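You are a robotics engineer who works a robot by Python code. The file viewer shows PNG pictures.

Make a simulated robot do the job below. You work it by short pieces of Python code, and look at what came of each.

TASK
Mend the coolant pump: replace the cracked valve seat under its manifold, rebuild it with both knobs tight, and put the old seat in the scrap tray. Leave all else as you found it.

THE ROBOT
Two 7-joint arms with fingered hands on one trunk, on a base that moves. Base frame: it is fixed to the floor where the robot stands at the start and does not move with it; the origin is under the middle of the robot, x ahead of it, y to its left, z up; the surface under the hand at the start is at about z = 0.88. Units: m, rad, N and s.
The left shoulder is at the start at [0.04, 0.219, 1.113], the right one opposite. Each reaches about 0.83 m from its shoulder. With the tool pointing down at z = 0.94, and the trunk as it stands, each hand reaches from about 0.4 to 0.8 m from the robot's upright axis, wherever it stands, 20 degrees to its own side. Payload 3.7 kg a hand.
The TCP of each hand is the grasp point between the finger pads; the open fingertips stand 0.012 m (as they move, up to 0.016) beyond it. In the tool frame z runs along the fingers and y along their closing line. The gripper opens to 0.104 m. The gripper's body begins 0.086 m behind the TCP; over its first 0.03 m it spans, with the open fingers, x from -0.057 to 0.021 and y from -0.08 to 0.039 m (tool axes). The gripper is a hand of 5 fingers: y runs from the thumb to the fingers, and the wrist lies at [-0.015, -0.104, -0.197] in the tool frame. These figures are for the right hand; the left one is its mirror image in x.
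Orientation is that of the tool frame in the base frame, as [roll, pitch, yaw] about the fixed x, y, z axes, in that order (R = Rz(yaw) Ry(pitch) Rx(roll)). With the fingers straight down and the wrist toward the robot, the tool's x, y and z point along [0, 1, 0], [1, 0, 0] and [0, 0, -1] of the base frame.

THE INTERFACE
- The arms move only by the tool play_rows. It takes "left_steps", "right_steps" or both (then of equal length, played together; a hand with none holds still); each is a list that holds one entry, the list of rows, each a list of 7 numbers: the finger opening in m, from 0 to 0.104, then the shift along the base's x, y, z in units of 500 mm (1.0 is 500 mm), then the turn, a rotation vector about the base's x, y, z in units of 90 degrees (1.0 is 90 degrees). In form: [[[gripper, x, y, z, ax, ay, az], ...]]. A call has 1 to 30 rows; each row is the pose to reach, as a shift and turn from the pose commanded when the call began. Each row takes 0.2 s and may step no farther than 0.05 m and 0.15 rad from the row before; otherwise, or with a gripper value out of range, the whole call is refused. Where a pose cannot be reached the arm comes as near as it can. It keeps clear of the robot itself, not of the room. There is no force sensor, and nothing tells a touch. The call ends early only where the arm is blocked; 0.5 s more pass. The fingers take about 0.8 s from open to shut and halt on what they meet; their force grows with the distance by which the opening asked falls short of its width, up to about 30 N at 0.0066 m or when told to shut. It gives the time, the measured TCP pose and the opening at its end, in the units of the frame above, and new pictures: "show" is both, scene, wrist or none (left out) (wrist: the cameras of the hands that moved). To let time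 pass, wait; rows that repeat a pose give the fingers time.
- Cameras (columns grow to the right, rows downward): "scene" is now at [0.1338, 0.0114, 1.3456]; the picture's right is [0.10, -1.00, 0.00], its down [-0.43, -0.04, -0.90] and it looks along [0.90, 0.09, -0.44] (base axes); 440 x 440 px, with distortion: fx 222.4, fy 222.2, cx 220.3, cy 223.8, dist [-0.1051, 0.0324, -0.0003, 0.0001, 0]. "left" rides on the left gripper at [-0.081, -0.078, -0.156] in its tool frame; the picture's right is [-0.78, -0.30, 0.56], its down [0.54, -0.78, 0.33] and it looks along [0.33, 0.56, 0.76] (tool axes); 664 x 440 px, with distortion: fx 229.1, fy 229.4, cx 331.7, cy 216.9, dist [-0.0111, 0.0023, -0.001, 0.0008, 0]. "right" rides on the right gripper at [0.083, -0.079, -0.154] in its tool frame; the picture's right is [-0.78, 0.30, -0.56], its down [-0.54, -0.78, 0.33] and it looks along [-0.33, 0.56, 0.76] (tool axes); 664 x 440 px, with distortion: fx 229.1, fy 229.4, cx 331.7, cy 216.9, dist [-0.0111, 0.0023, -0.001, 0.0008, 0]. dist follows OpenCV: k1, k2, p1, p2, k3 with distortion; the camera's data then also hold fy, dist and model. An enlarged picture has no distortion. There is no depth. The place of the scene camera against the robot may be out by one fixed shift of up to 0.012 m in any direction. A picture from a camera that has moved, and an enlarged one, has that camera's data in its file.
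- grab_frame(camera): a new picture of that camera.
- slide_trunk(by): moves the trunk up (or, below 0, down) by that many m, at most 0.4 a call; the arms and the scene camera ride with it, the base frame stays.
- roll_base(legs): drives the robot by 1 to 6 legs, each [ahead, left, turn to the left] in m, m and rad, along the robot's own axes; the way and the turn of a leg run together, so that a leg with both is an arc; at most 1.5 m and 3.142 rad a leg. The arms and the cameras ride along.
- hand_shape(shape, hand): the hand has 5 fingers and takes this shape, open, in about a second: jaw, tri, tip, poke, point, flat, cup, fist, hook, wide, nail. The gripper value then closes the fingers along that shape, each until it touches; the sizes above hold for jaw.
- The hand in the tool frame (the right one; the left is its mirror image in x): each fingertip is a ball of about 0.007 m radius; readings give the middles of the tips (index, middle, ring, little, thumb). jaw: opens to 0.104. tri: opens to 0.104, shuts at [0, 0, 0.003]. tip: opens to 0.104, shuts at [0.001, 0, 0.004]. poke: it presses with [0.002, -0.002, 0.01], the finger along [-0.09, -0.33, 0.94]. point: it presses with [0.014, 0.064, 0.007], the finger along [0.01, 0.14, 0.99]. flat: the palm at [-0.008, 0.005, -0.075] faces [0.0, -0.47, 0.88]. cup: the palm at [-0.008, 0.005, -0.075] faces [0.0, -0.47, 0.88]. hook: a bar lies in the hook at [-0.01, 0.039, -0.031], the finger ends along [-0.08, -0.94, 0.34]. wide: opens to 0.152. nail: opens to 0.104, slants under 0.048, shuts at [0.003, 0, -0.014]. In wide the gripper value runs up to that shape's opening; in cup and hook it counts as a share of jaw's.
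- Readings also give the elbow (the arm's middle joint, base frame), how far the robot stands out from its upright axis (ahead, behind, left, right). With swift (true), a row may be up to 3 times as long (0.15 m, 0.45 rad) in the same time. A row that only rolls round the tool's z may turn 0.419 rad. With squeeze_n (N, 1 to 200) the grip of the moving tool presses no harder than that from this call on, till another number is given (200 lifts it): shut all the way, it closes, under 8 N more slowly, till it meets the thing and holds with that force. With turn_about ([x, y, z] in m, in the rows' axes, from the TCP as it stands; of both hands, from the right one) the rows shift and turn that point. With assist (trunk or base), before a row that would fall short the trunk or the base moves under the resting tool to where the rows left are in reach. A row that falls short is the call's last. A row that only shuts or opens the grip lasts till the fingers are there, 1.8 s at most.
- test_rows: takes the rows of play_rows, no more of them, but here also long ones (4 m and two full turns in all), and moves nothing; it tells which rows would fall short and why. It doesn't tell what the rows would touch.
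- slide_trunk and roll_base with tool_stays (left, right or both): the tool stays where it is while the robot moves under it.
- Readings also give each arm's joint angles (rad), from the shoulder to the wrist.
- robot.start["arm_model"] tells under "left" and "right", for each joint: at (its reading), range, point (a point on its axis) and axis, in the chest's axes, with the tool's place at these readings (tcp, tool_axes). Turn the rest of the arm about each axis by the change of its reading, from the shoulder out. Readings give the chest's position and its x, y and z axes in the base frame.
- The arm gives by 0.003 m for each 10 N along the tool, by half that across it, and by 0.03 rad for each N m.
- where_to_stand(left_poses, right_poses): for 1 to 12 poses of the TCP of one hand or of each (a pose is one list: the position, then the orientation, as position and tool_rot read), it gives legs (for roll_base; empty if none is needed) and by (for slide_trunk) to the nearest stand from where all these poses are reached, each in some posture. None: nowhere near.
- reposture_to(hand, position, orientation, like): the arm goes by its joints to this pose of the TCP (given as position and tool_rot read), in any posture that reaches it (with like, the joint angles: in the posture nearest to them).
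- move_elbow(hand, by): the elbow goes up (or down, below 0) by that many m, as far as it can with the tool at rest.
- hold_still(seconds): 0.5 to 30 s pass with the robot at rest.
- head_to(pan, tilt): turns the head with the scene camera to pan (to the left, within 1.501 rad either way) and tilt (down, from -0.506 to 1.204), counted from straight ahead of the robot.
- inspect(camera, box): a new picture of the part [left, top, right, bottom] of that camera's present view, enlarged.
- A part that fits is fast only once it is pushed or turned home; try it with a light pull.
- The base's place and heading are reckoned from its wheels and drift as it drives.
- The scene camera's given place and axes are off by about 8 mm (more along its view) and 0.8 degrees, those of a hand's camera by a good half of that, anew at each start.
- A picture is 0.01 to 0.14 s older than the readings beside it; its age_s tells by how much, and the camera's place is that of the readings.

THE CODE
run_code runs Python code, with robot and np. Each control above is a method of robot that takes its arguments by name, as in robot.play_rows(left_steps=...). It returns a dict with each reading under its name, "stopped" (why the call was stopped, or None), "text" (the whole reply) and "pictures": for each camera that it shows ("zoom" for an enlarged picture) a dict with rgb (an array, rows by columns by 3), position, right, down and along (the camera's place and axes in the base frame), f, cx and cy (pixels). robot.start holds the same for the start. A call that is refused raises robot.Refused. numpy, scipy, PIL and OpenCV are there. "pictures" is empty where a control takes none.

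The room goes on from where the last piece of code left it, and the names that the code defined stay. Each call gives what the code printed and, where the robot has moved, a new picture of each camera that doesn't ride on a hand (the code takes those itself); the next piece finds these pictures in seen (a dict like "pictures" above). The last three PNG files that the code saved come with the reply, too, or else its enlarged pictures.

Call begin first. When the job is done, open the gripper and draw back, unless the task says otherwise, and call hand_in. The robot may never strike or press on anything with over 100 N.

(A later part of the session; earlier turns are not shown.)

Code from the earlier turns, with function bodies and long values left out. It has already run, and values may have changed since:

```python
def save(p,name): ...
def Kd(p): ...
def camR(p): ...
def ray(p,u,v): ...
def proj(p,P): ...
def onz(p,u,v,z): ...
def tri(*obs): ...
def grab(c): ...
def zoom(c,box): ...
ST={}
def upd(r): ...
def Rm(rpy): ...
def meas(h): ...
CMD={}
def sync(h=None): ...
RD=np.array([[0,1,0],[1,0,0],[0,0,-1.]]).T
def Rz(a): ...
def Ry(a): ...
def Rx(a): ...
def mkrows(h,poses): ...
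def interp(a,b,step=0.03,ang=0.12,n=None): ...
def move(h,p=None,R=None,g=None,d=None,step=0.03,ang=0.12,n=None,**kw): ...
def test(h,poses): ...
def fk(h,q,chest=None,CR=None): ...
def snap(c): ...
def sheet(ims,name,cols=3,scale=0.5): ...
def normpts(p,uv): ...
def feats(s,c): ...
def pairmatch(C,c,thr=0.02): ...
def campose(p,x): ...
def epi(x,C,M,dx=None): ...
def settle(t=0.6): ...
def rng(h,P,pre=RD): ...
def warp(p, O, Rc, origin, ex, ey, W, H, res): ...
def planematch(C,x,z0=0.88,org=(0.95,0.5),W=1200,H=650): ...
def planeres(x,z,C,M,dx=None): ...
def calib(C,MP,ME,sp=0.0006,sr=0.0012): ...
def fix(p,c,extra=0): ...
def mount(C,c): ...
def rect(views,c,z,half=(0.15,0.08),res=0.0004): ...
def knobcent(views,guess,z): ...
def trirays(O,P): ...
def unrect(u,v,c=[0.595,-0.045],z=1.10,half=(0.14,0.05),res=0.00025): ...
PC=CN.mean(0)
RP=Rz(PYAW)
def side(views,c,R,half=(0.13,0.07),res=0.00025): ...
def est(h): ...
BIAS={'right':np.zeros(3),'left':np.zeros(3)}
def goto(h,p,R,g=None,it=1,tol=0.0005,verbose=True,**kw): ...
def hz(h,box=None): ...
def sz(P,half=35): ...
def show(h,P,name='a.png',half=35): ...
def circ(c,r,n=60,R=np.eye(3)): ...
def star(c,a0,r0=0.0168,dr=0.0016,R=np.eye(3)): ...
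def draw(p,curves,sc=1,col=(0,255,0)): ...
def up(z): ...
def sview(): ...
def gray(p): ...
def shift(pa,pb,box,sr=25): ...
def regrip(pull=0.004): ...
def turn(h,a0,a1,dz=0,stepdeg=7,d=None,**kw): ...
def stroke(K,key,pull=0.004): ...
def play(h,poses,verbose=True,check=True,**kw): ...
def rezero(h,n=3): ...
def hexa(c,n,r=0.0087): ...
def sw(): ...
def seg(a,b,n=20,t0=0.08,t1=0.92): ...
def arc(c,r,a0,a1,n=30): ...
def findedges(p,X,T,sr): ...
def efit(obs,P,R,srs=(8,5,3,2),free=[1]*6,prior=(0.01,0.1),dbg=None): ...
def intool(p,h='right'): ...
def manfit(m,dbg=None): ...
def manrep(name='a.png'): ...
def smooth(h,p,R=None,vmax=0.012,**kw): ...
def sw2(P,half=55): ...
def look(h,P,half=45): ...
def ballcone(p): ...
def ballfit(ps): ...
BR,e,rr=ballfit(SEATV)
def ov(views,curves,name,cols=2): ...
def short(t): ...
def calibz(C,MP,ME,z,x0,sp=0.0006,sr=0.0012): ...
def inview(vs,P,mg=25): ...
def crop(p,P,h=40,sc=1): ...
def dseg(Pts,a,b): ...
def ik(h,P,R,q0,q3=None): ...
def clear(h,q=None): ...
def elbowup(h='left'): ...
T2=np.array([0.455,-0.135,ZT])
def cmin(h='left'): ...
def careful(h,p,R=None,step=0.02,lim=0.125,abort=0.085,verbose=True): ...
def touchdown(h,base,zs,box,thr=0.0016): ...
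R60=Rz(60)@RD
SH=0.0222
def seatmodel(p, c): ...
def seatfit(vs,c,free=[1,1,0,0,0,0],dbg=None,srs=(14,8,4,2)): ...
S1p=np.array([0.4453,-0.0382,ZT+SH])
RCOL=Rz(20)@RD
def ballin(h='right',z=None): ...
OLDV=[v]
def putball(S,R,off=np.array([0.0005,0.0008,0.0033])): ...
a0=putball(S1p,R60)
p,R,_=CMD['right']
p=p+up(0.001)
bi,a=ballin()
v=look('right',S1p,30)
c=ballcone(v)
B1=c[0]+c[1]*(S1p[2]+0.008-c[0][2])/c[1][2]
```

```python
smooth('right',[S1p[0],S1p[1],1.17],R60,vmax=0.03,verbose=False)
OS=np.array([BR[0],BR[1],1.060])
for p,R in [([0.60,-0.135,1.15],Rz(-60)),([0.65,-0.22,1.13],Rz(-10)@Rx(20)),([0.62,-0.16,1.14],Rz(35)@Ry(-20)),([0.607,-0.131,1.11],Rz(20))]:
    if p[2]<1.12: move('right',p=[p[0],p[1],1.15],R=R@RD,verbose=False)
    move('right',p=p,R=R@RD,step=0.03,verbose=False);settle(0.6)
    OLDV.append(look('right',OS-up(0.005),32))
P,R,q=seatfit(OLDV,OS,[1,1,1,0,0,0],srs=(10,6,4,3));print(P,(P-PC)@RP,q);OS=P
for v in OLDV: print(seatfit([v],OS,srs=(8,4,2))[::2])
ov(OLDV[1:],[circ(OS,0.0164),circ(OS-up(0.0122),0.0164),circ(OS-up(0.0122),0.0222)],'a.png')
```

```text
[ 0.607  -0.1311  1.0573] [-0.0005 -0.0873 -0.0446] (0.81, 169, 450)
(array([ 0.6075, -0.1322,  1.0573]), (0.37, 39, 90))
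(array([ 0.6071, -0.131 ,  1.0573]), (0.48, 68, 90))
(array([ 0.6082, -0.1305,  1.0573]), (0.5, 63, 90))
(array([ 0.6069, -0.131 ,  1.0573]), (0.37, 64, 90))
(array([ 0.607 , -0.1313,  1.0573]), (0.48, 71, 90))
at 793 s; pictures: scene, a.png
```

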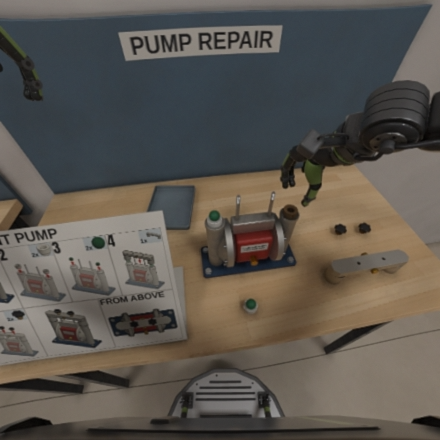

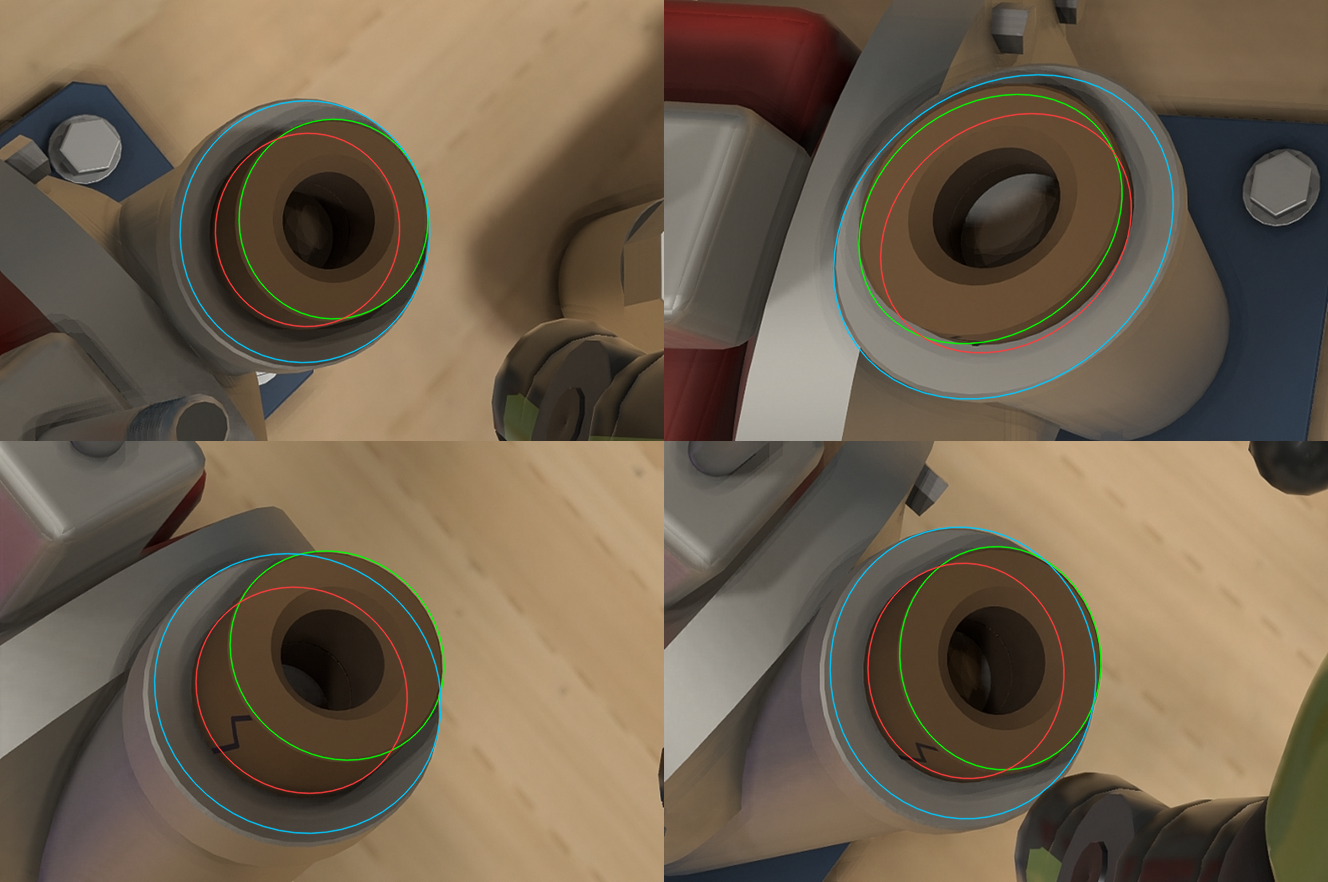

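```python
OS=np.array([0.6071,-0.1311,1.0575])
move('right',g=0.052,verbose=False)
goto('right',OS+up(0.012),RCOL,it=1,step=0.012)
goto('right',OS+up(-0.0001),RCOL,it=1,step=0.006,tol=0.0009)
a0=hz('right')
move('right',g=0.040,verbose=False)
move('right',g=0.0,squeeze_n=10);settle(0.6)
print(ST['right_fingertips'],(est('right')[0]-OS)*1e3)
a1=hz('right');OLD_INHAND=a1;OLD_POSE=est('right')
move('right',d=up(0.005),step=0.0015,verbose=False);settle(0.6);print((est('right')[0]-OS)*1e3)
a2=hz('right');print(shift(a1,a2,(290,190,360,270)))
sheet([a0['rgb'],a1['rgb'],a2['rgb'],sz(OS,25)['rgb']],'a.png',cols=2,scale=1)
```

```text
right goto err [ 0.1691  0.2157 -0.8761] rot [ 1.7138  3.3086 -3.4651] bias [-0.0352  0.0729  1.1477] gap 0.051
right goto err [-0.7315 -0.3216 -0.114 ] rot [ 1.8075  2.2919 -3.5498] bias [-0.0352  0.0729  1.1477] gap 0.051
right at [ 0.6063 -0.1318  1.0577] err [-0.0008 -0.0006  0.0014] rerr [ 0.0019  0.0035 -0.0029] gap 0.0258 t 799.9
[[0.0088, 0.0195, 0.0044], [-0.0089, 0.0199, 0.0029], [-0.0249, -0.0076, -0.0616], [-0.0352, -0.0067, -0.0684], [0.0002, -0.0212, 0.0036]] [-0.5129 -0.3199 -0.1097]
[-0.4539 -0.2696  5.2891]
(array([-0. , -0.2]), 0.99)
at 802 s; pictures: scene, a.png
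```

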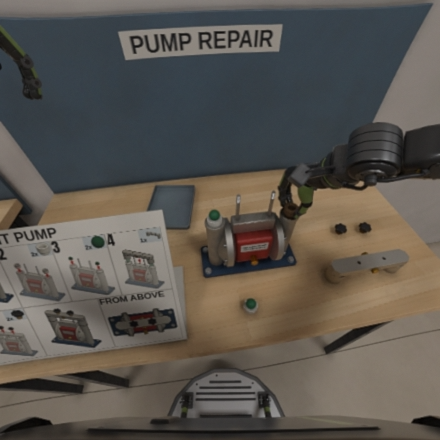

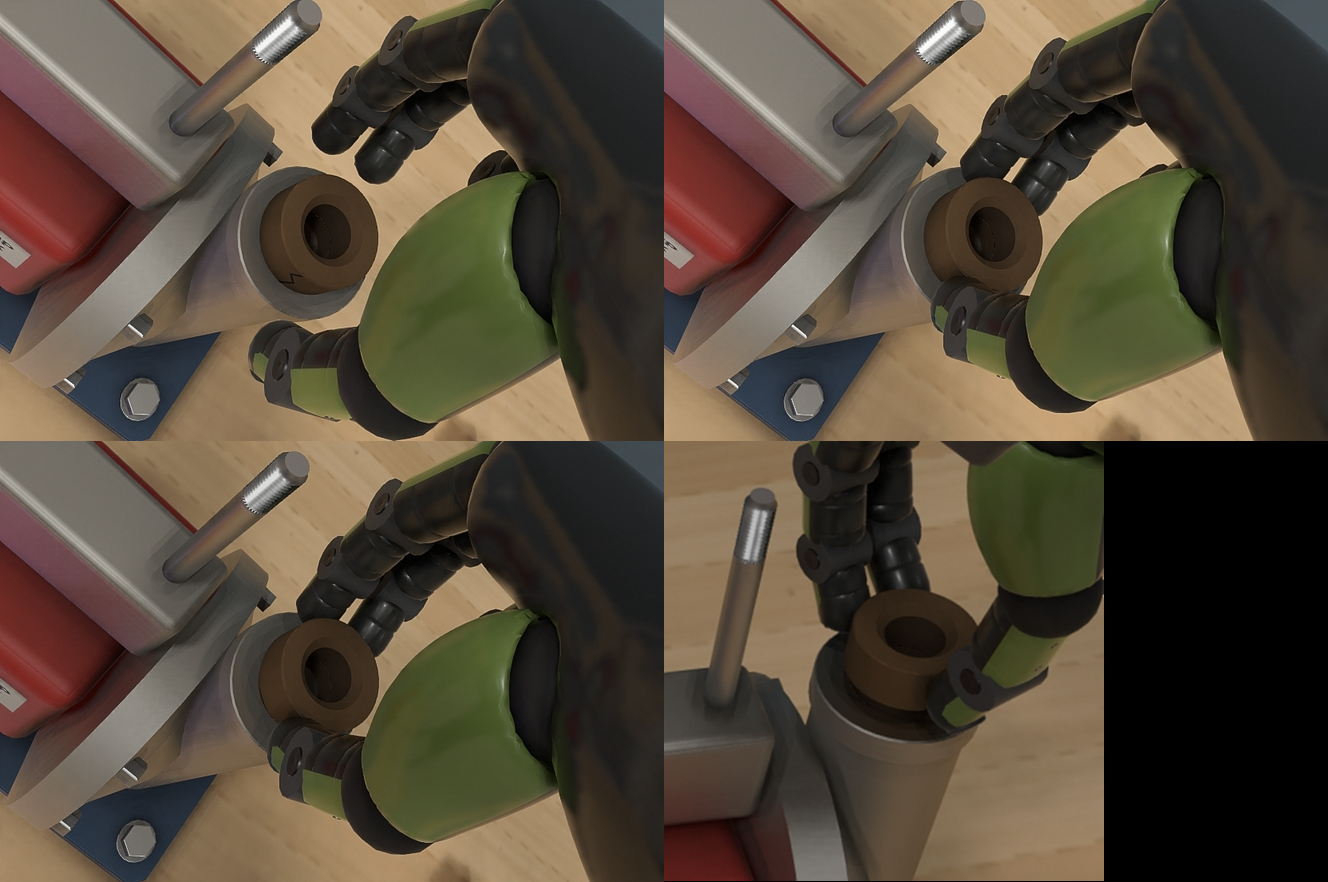

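```python
SREFS=[(0.005,a2,est('right'))]
for z in (0.011,0.018):
    move('right',p=OS+up(z)-BIAS['right'],step=0.002,verbose=False);settle(0.6);SREFS.append((z,hz('right'),est('right')))
smooth('right',[OS[0],OS[1],1.16],vmax=0.015,verbose=False);settle(0.6)
v=look('right',OS-up(0.012),30);COLV=[v]
sheet([SREFS[1][1]['rgb'],SREFS[2][1]['rgb'],v['rgb'],sz(OS-up(0.012),22)['rgb']],'a.png',cols=2,scale=1)
```

```text
at 809 s; pictures: scene, a.png
```

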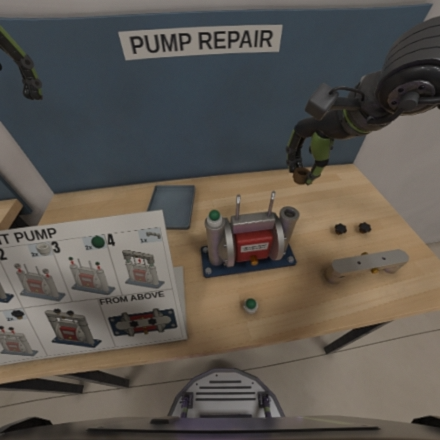

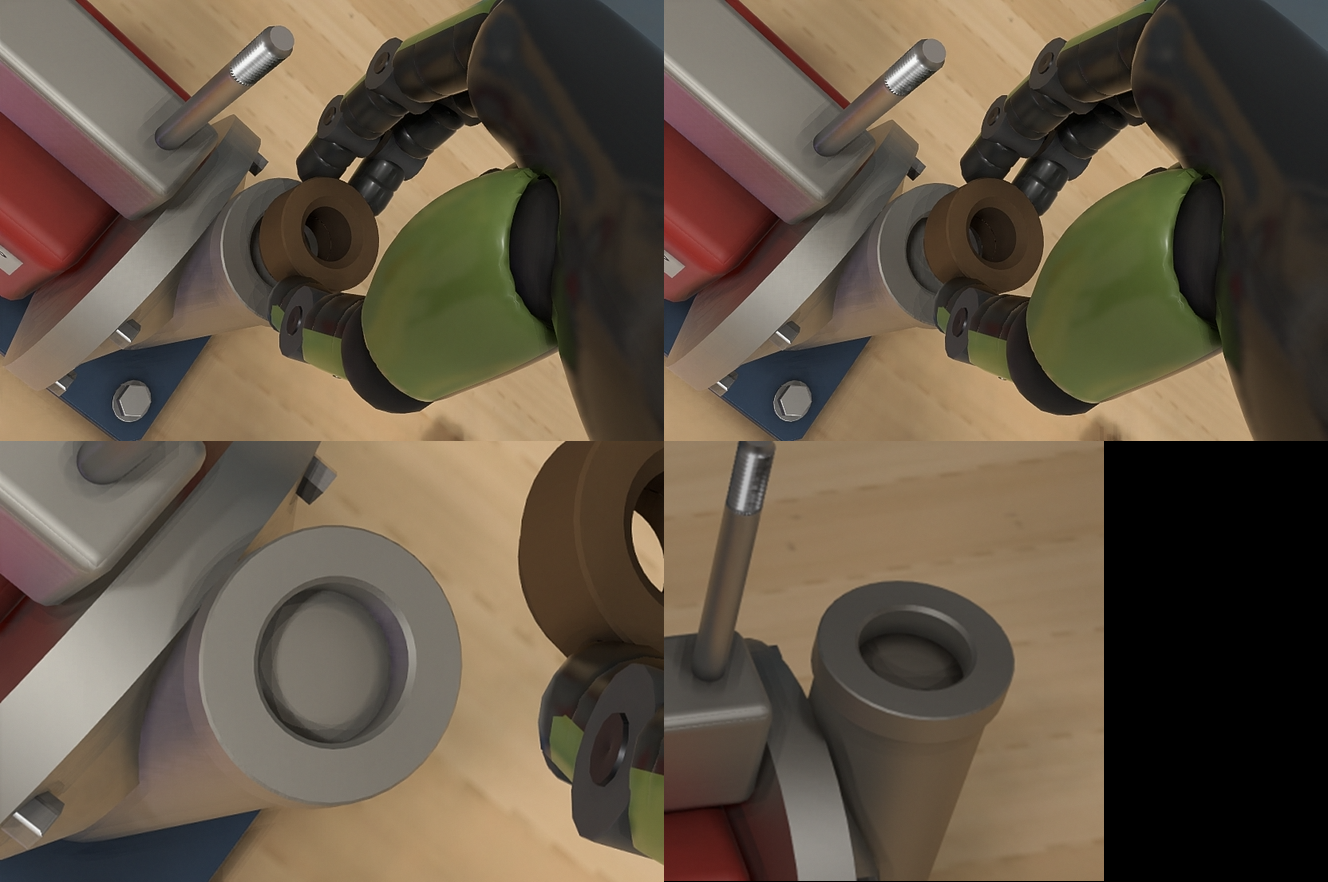

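```python
smooth('right',T2+up(0.29),R60,vmax=0.022,verbose=False);print(ST['right_joint angles'])
smooth('right',T2+up(0.05),R60,vmax=0.022,verbose=False);print(ST['right_joint angles'],clear('right'))
goto('right',T2+up(0.04),R60,it=1)
a=touchdown('right',T2,(0.028,0.025,0.023,0.0215,0.020,0.019,0.018),(290,190,360,270))
sheet([a['rgb'],sz(T2+up(0.02),35)['rgb']],'a.png',cols=2,scale=1)
```

```text
[2.238, 1.213, -1.695, 2.34, -1.129, 1.126, -3.012]
[1.66, 1.227, -2.087, 2.423, -2.079, 0.642, -2.831] {'card': [0.462, 0.368, 0.28, 0.31], 'pump': [0.429, 0.208, 0.108, 0.17]}
right goto err [-0.0848  0.595  -0.2033] rot [-1.0092  3.0905  1.2405] bias [-0.8028 -0.6155  2.4989] gap 0.0243
0.028 [-0.9041 -0.2696 26.3542] (array([-0.3,  0.4]), 0.84) 0.362
0.025 [ 0.0211  0.8972 23.693 ] (array([-6.5,  5.2]), 0.79) 0.361
at 820 s; pictures: scene, a.png
```

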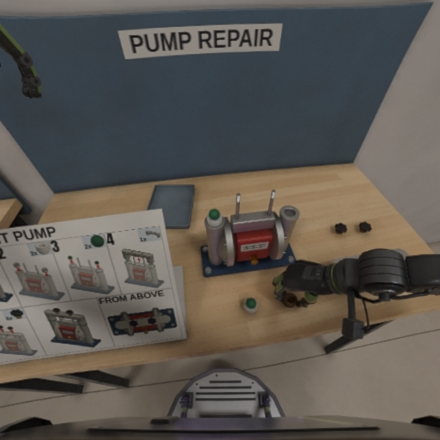

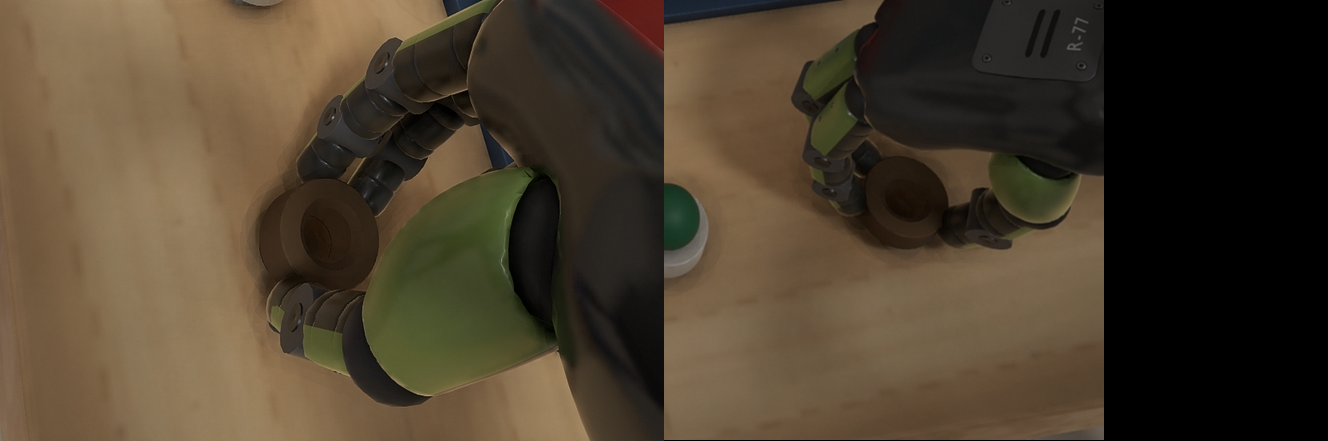

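```python
for z in (0.0235,0.022,0.021):
    move('right',p=T2+up(z)-BIAS['right'],verbose=False);settle(0.5);e=est('right')[0]-T2;print(z,e*1e3)
p,R,_=CMD['right'];p=p+up(0.0005)
play('right',[(p,R,g) for g in (0.0,0.028,0.033,0.038,0.045,0.052)]);settle(0.6)
a=hz('right')
move('right',d=up(0.04),step=0.01,verbose=False);settle(0.5)
v=look('right',T2+up(SH),30);P,R,q=seatfit([v],T2+up(SH));print(P,q);S2p=P
sheet([a['rgb'],draw(v,[circ(P,0.0164),circ(P-up(0.0122),0.0164)])],'a.png',cols=2,scale=1)
```

```text
0.0235 [ 0.7729 -0.5317 22.1497]
0.022 [ 1.0725 -0.3117 20.2073]
0.021 [-0.9771 -0.6927 20.9023]
right at [ 0.4539 -0.1356  0.9002] err [-0.0019 -0.0012  0.0015] rerr [-0.0007  0.0039  0.001 ] gap 0.0503 t 824.8
[ 0.4548 -0.1345  0.9019] (0.34, 61, 90)
at 827 s; pictures: scene, a.png
```

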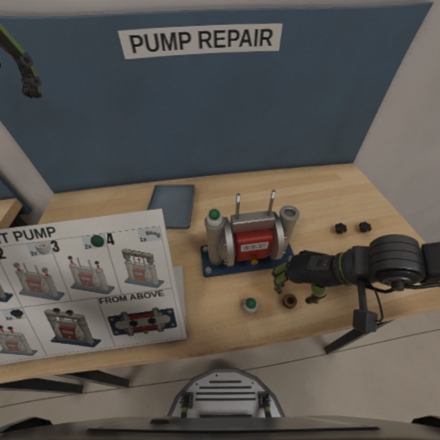

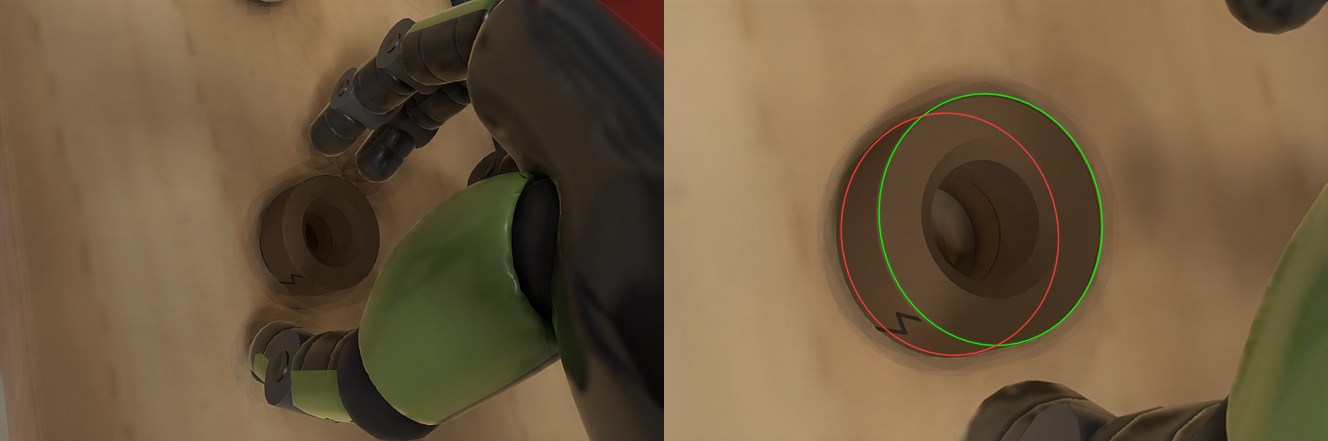

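```python
S2p=np.array([0.4553,-0.1344,0.9005]);B1=np.array([0.4461,-0.0392,0.9105])
move('right',p=T2+up(0.085),g=0.046,verbose=False)
smooth('right',B1+up(0.055),R60,vmax=0.02,verbose=False)
def takeball(B,R):
    goto('right',B+up(0.025),R,it=1,step=0.012)
    v=look('right',B,30);c=ballcone(v);Bv=c[0]+c[1]*(B[2]-c[0][2])/c[1][2];print('ball',B,Bv);B=(B+Bv)/2
    goto('right',B+up(0.0036),R,it=0,step=0.008)
    a=hz('right');c=ballcone(intool(a));e=est('right')[0]-B
    bt=c[0]+c[1]*(e[2]-c[0][2])/c[1][2];print('in tool',bt*1e3)
    move('right',d=R@(bt-np.array([0.0002,0.0002,0.0036])),g=0.034,verbose=False);settle(0.5)
    move('right',g=0.0,squeeze_n=5);settle(0.6)
    e=est('right')[0]-B;a0=hz('right');c=ballcone(intool(a0));bt=c[0]+c[1]*(e[2]-c[0][2])/c[1][2];print('held',bt*1e3,ST['right_fingertips'])
    move('right',d=up(0.010),step=0.002,verbose=False);settle(0.5)
    a1=hz('right');c=ballcone(intool(a1));bt2=c[0]+c[1]*(bt[2]-c[0][2])/c[1][2];print('lifted',bt2*1e3)
    sheet([a0['rgb'],a1['rgb']],'a.png',cols=2,scale=1);return bt2
bt=takeball(B1,R60)
```

```text
right goto err [-0.8375 -0.3821 -2.8245] rot [-2.557   3.1125 -0.2342] bias [0.6727 1.1404 2.4535] gap 0.0463
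ball [ 0.4461 -0.0392  0.9105] [ 0.4454 -0.0395  0.9105]
right goto err [-2.6946 -0.6471 -1.7124] rot [-1.2353  2.1353  0.9257] bias [0.6727 1.1404 2.4535] gap 0.0463
in tool [-1.2117  2.2233  1.8876]
right at [ 0.4454 -0.0394  0.9142] err [-0.0019  0.      0.0008] rerr [-0.003  0.004  0.001] gap 0.0205 t 836.7
held [0.0222 0.1253 4.309 ] [[0.0086, 0.0149, 0.0044], [-0.0087, 0.0161, 0.0034], [-0.025, -0.006, -0.0627], [-0.0359, -0.0075, -0.0677], [-0.0003, -0.0182, 0.0031]]
lifted [-0.3252 -0.0208  4.309 ]
at 839 s; pictures: scene, a.png
```

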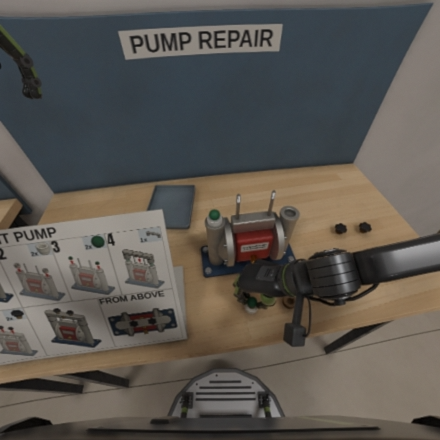

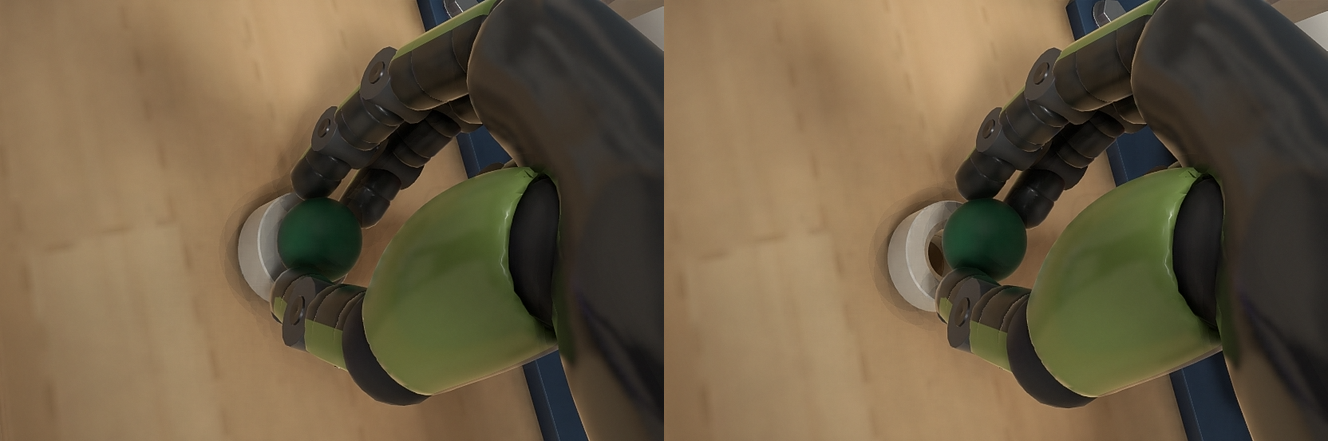

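```python
def servo(h,T,R,n=2,gain=0.7,tol=0.0007,step=0.008):
    move(h,p=T-BIAS[h],R=R,step=step,verbose=False)
    for i in range(n+1):
        settle(0.5);e=est(h)[0]-T
        if np.linalg.norm(e)<tol or i==n: break
        BIAS[h]=BIAS[h]+gain*e;move(h,p=T-BIAS[h],R=R,verbose=False)
    print('servo err',e*1e3,'bias',BIAS[h]*1e3);return e
def putball(S,R,off):
    T=S+up(0.0098)-R@off
    servo('right',T+up(0.006),R)
    move('right',p=T+up(0.002)-BIAS['right'],verbose=False,step=0.002);settle(0.5);e=est('right')[0]-T;print(e*1e3)
    move('right',d=-e*np.array([0.5,0.5,1.0])+up(-0.0004),verbose=False,n=2);settle(0.5);print((est('right')[0]-T)*1e3)
    return hz('right')
move('right',d=up(0.015),step=0.008,verbose=False)
smooth('right',S2p+up(0.04),R60,vmax=0.015,verbose=False)
a0=putball(S2p,R60,bt)
sheet([draw(a0,[circ(S2p,0.0164),circ(S2p-up(0.012),0.0164)]),sz(S2p,25)['rgb']],'a.png',cols=2,scale=1)
```

```text
servo err [ 0.8108 -0.5317  0.4952] bias [-2.0855  1.3068  1.5849]
[ 0.2336 -0.2518  1.6437]
[ 0.4848 -1.0315  0.2988]
at 848 s; pictures: scene, a.png
```

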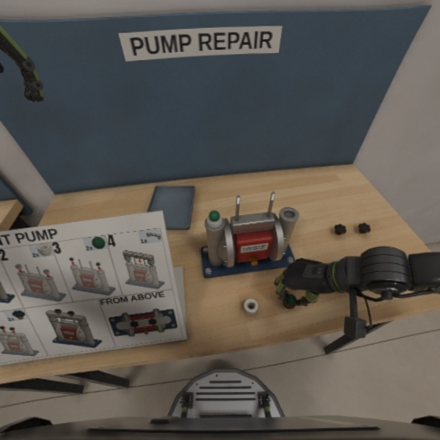

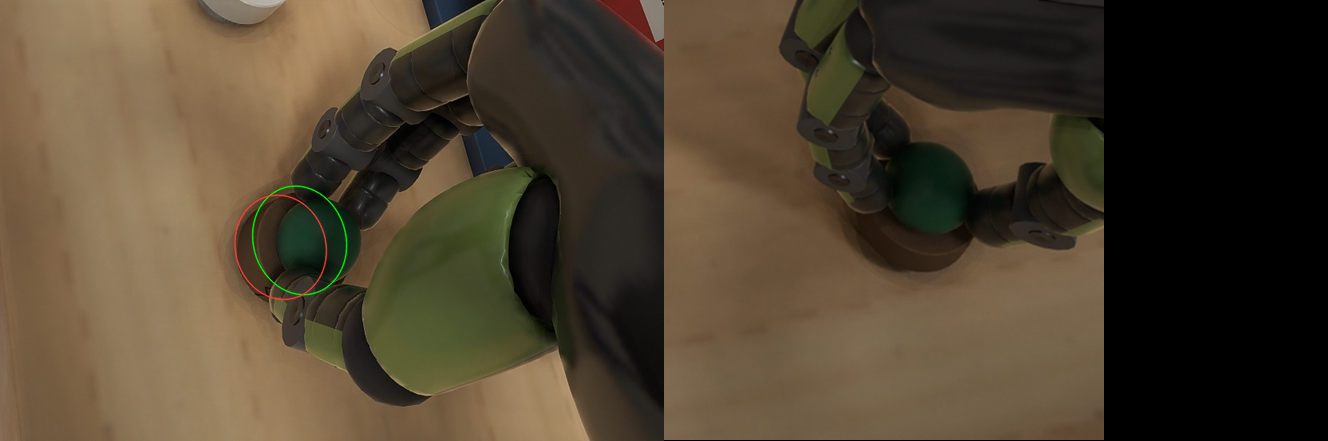

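```python
p,R,_=CMD['right']
play('right',[(p,R,g) for g in (0.0,0.021,0.025,0.029,0.035,0.046)]);settle(1.0)
a=hz('right')
move('right',d=up(0.03),step=0.01,verbose=False);settle(0.5)
v=look('right',S2p,30);c=ballcone(v);B2=c[0]+c[1]*(S2p[2]+0.010-c[0][2])/c[1][2];print(B2)
move('right',d=up(0.035),g=0.052,step=0.015,verbose=False)
S1p=np.array([0.446,-0.039,0.9005])
smooth('right',S1p+up(0.07),R60,vmax=0.02,verbose=False)
servo('right',S1p+up(0.025),R60,n=1,step=0.012)
v2=look('right',S1p,30);P,R,q=seatfit([v2],S1p,srs=(20,10,4,2));print(P,q);S1p=P
sheet([a['rgb'],v['rgb'],draw(v2,[circ(P,0.0164),circ(P-up(0.0122),0.0164)])],'a.png',cols=2,scale=1)
```

```text
right at [ 0.4558 -0.1345  0.9147] err [-0.0012  0.0009  0.0017] rerr [-0.0017  0.0022 -0.001 ] gap 0.0449 t 850.1
[ 0.4548 -0.1363  0.9105]
servo err [ 0.4537 -0.5117 -0.5702] bias [-1.2454  0.7509  1.0561]
[ 0.447  -0.0401  0.9005] (0.36, 56, 90)
at 858 s; pictures: scene, a.png
```

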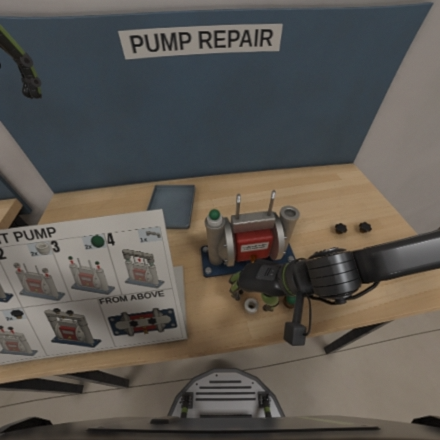

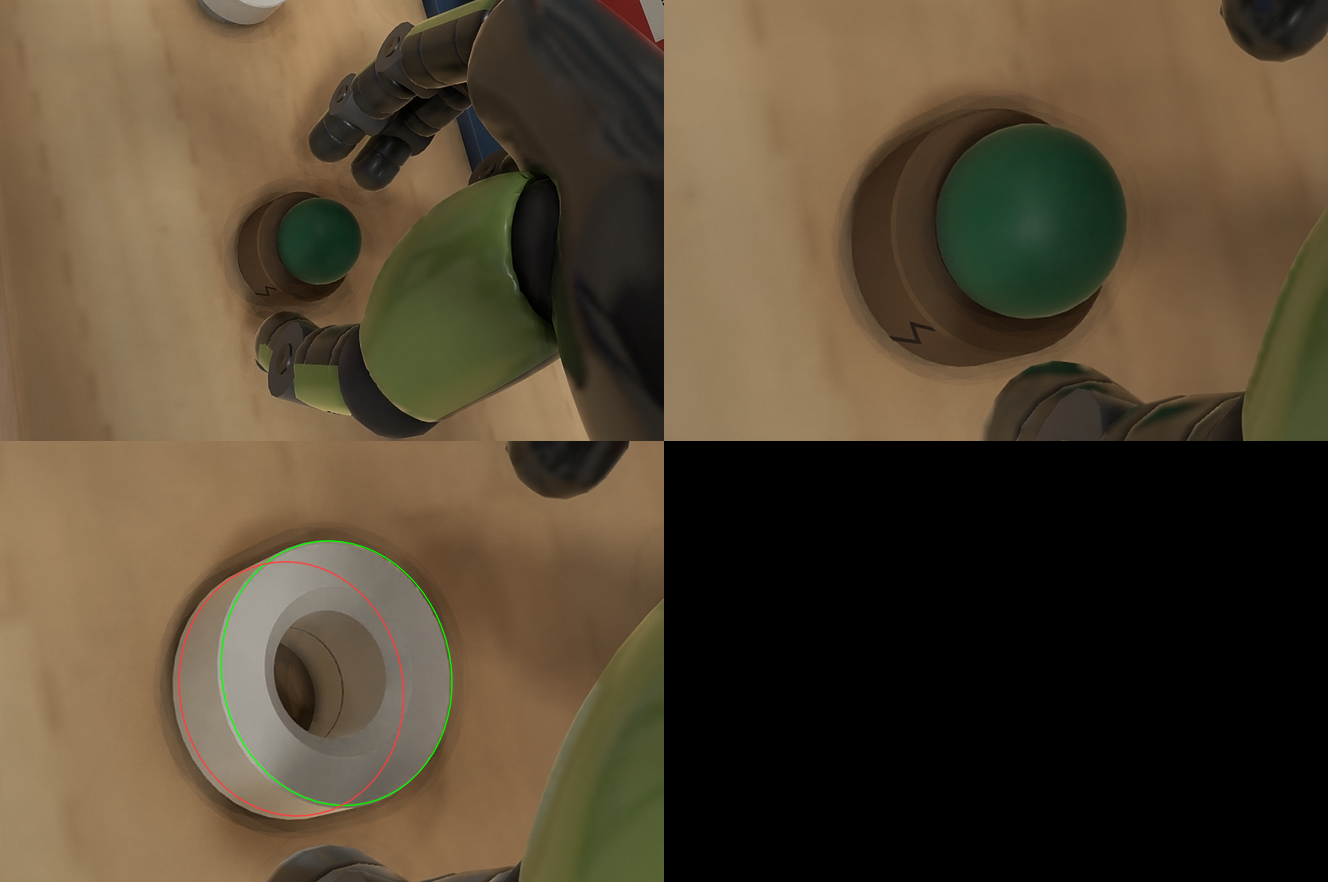

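```python
S1p=np.array([0.4467,-0.0399,0.9005])
servo('right',S1p+up(0.0004),R60,n=2,step=0.006)
move('right',g=0.040,verbose=False)
move('right',g=0.0,squeeze_n=10);settle(0.6)
print(ST['right_fingertips'],(est('right')[0]-S1p)*1e3)
a1=hz('right')
move('right',d=up(0.012),step=0.003,verbose=False);settle(0.6)
a2=hz('right');print(shift(a1,a2,(290,190,360,270)))
def seatin(a,dbg=None):
    v=intool(a);c=np.zeros(3)
    # seat frame: z up = -tool z
    Rs=np.diag([1,-1,-1.]);d=Rs.T@(v['position']);az=np.degrees(np.arctan2(d[1],d[0]))
    M=np.vstack([arc([0,0,-0.0005],0.0164,az+100,az+260,40),arc([0,0,-0.0122],0.0164,az-70,az+15,20),arc([0,0,-0.0022],0.0079,az+100,az+260,20),arc([0,0,0],0.0102,az-60,az+60,15)])
    return efit([(v,M)],c,Rs,srs=(10,5,3,2),free=[1,1,0,0,0,0],dbg=dbg)
for a in(OLD_INHAND,SREFS[2][1],a1,a2):
    P,R,q=seatin(a,'b.png');print(P*1e3,q)
sheet([OLD_INHAND['rgb'],a2['rgb']],'a.png',cols=2,scale=1)
```

```text
servo err [-0.2011  0.0981  0.0719] bias [-0.8595  0.7682  1.2036]
right at [ 0.4466 -0.0402  0.9012] err [-0.001   0.0005  0.0015] rerr [-0.004   0.0023 -0.001 ] gap 0.0272 t 864.1
[[0.0083, 0.0194, 0.004], [-0.0077, 0.0196, 0.0041], [-0.0256, -0.0063, -0.0619], [-0.0364, -0.007, -0.067], [0.0005, -0.0216, 0.0027]] [-0.3053 -0.0235  0.5279]
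(array([0.8, 0.6]), 0.98)
[-1.2983  1.4737  0.    ] (0.39, 71, 95)
[-1.6786  1.444   0.    ] (0.41, 69, 95)
[-0.5675  0.2153  0.    ] (0.3, 63, 95)
[-0.6706  0.1971  0.    ] (0.29, 63, 95)
at 867 s; pictures: scene, b.png, a.png
```

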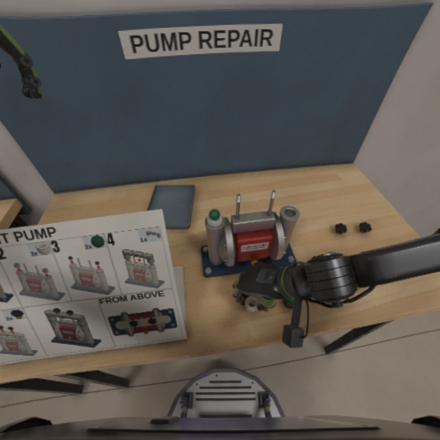

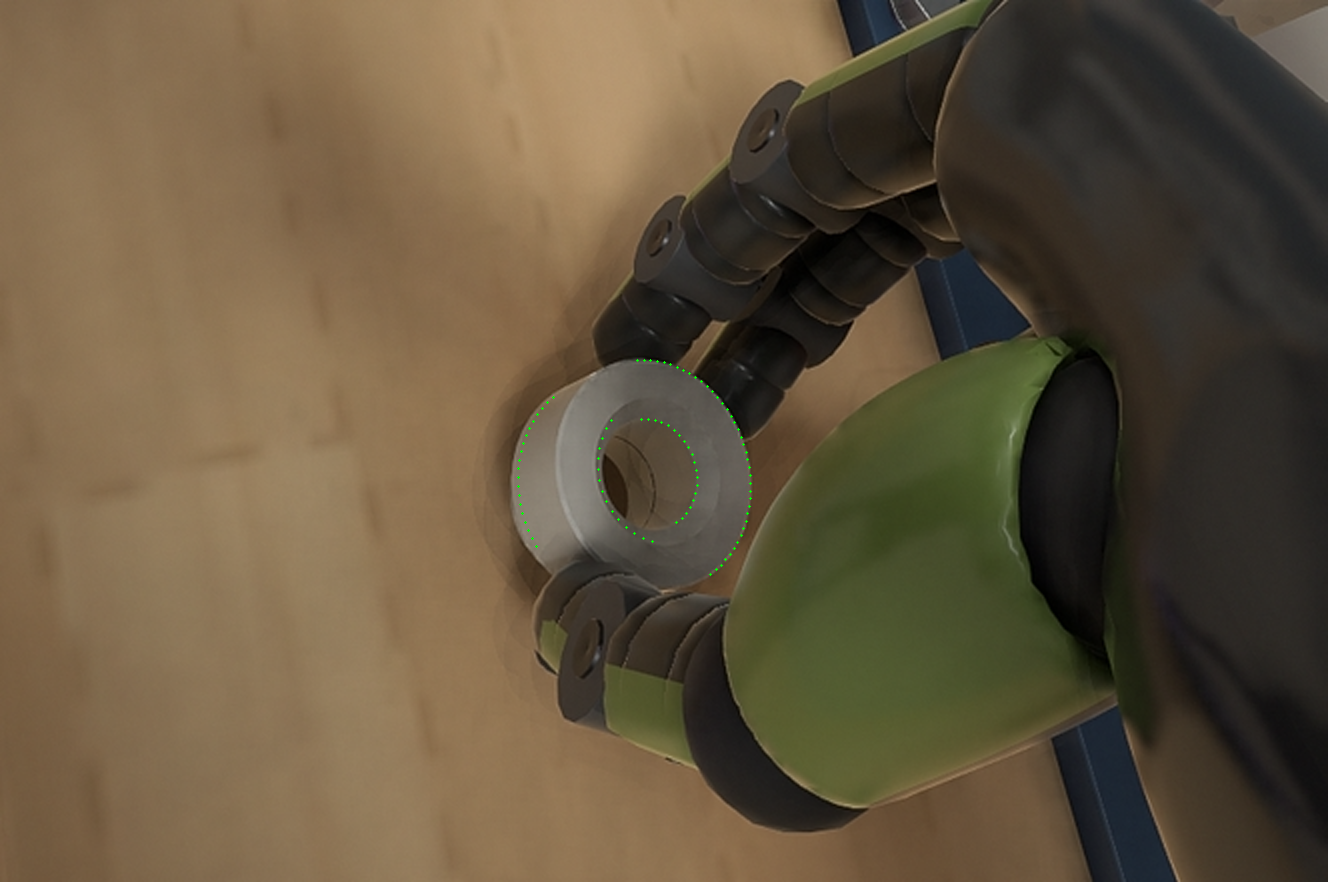

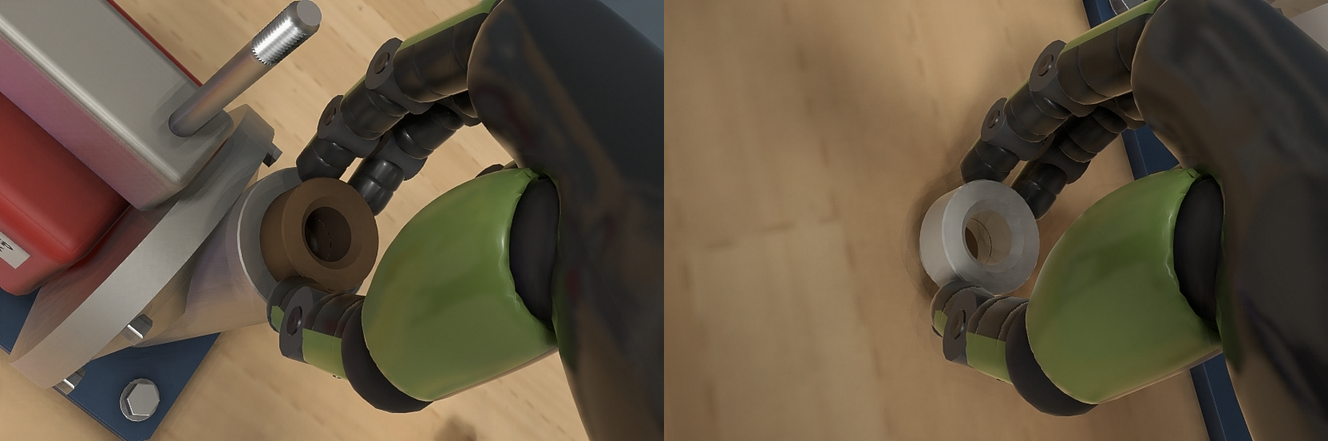

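```python
NEW_INHAND=a2
move('right',d=up(0.03),step=0.012,verbose=False)
smooth('right',S1p+up(0.27),R60,vmax=0.025,verbose=False)
smooth('right',[OS[0],OS[1],1.16],RCOL,vmax=0.022,verbose=False)
CT0=np.array([0.6069,-0.1312,1.0455])
def colmodel(v,c,a0=-100,a1=100):
    d=v['position']-c;az=np.degrees(np.arctan2(d[1],d[0]))
    return np.vstack([arc([0,0,0],0.0143,az+a0,az+a1,40),arc([0,0,0],0.0227,az+a0,az+a1,40)])
servo('right',OS+up(0.06),RCOL,n=1,step=0.015)
v=look('right',CT0,32);COLV.append(v)
P,R,q=efit([(v,colmodel(v,CT0,-130,130))],CT0,np.eye(3),srs=(10,6,3,2),free=[1,1,0,0,0,0],dbg='a.png');print(P,q)
v=COLV[0];P,R,q=efit([(v,colmodel(v,CT0,-180,180))],CT0,np.eye(3),srs=(10,6,3,2),free=[1,1,0,0,0,0],dbg='b.png');print(P,q)
print(seatin(hz('right'))[0]*1e3)
```

```text
servo err [0.216  0.2072 0.253 ] bias [-1.0898 -0.5208  0.7955]
[ 0.6081 -0.1319  1.0455] (0.43, 62, 80)
[ 0.6077 -0.1317  1.0455] (0.55, 68, 80)
[-0.3523  0.1308  0.    ]
at 877 s; pictures: scene, a.png, b.png
```

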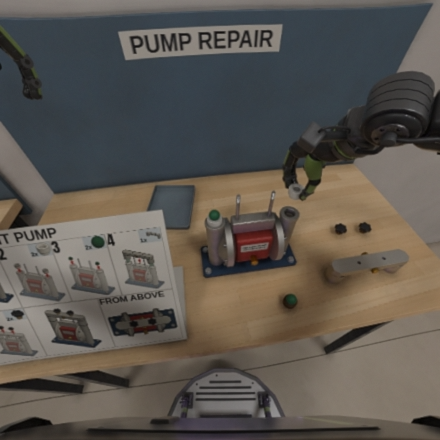

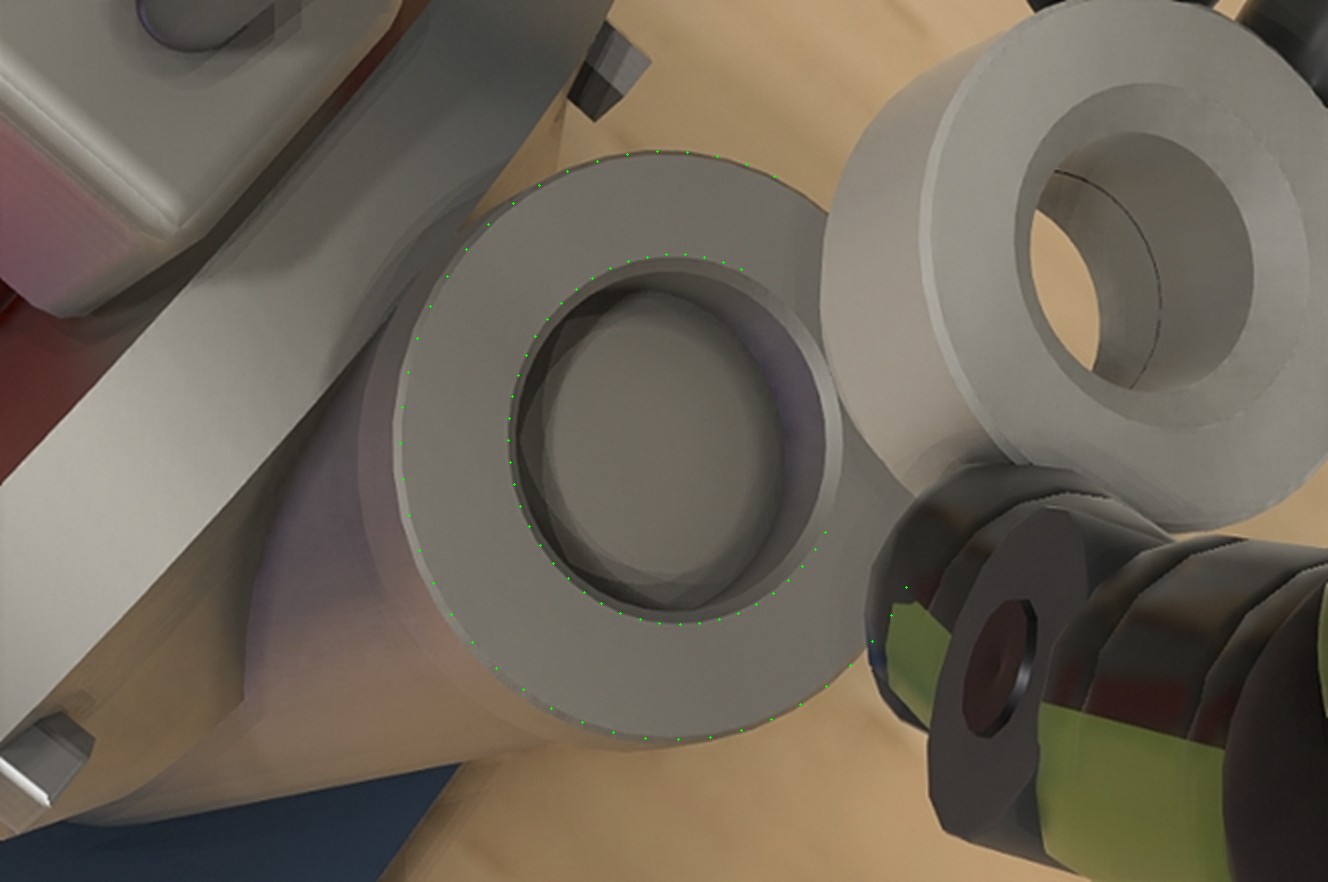

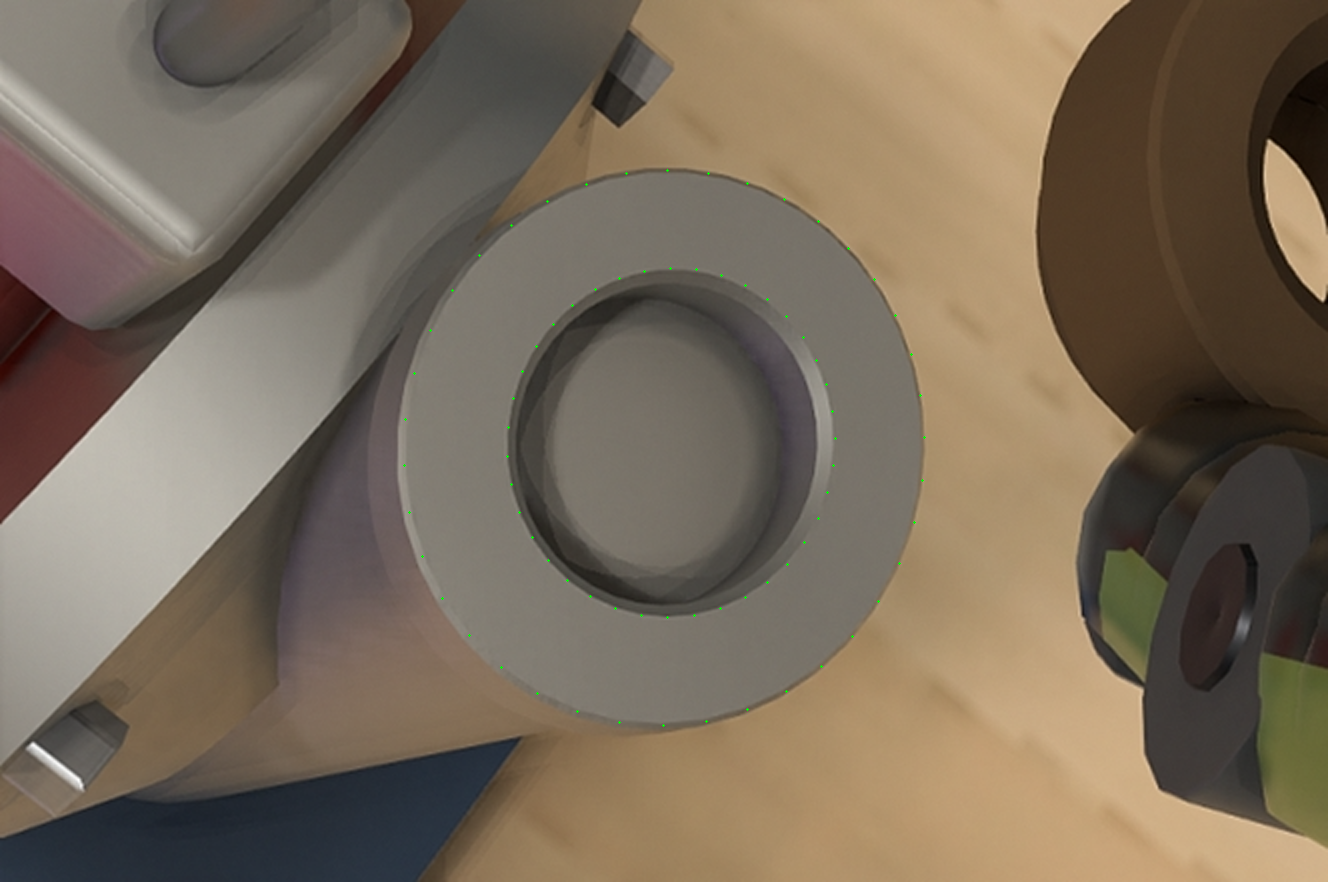

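```python
SC=np.array([0.6072,-0.1313,1.059]);TS=SC-RCOL@np.array([-0.0003,0.0001,0])
servo('right',TS+up(0.0135),RCOL,n=3,gain=0.6,tol=0.0006)
a0=hz('right');ims=[a0['rgb']]
for z in (0.010,0.007,0.004,0.002,0.0):
    move('right',p=TS+up(z)-BIAS['right'],step=0.0015,verbose=False);settle(0.5)
    e=est('right')[0]-TS;a=hz('right');print(z,e*1e3,seatin(a)[0]*1e3)
    if e[2]-z>0.0022: break
sheet([a0['rgb'],SREFS[1][1]['rgb'],a['rgb'],sz(OS,22)['rgb']],'a.png',cols=2,scale=1)
```

```text
servo err [ 0.4327  0.1267 -0.4359] bias [-1.4702  0.1581  0.213 ]
0.01 [ 1.15   -0.0016 10.6642] [-0.7936  0.4742  0.    ]
0.007 [ 1.1675 -0.6406  7.5581] [-0.3344  0.4756  0.    ]
0.004 [ 0.5593 -0.6295  4.5072] [-0.879  0.621  0.   ]
0.002 [ 0.9057 -0.328   3.3741] [-0.6377  0.595   0.    ]
0.0 [ 0.3619 -0.4747  0.8466] [-0.6018  0.8237  0.    ]
at 888 s; pictures: scene, a.png
```

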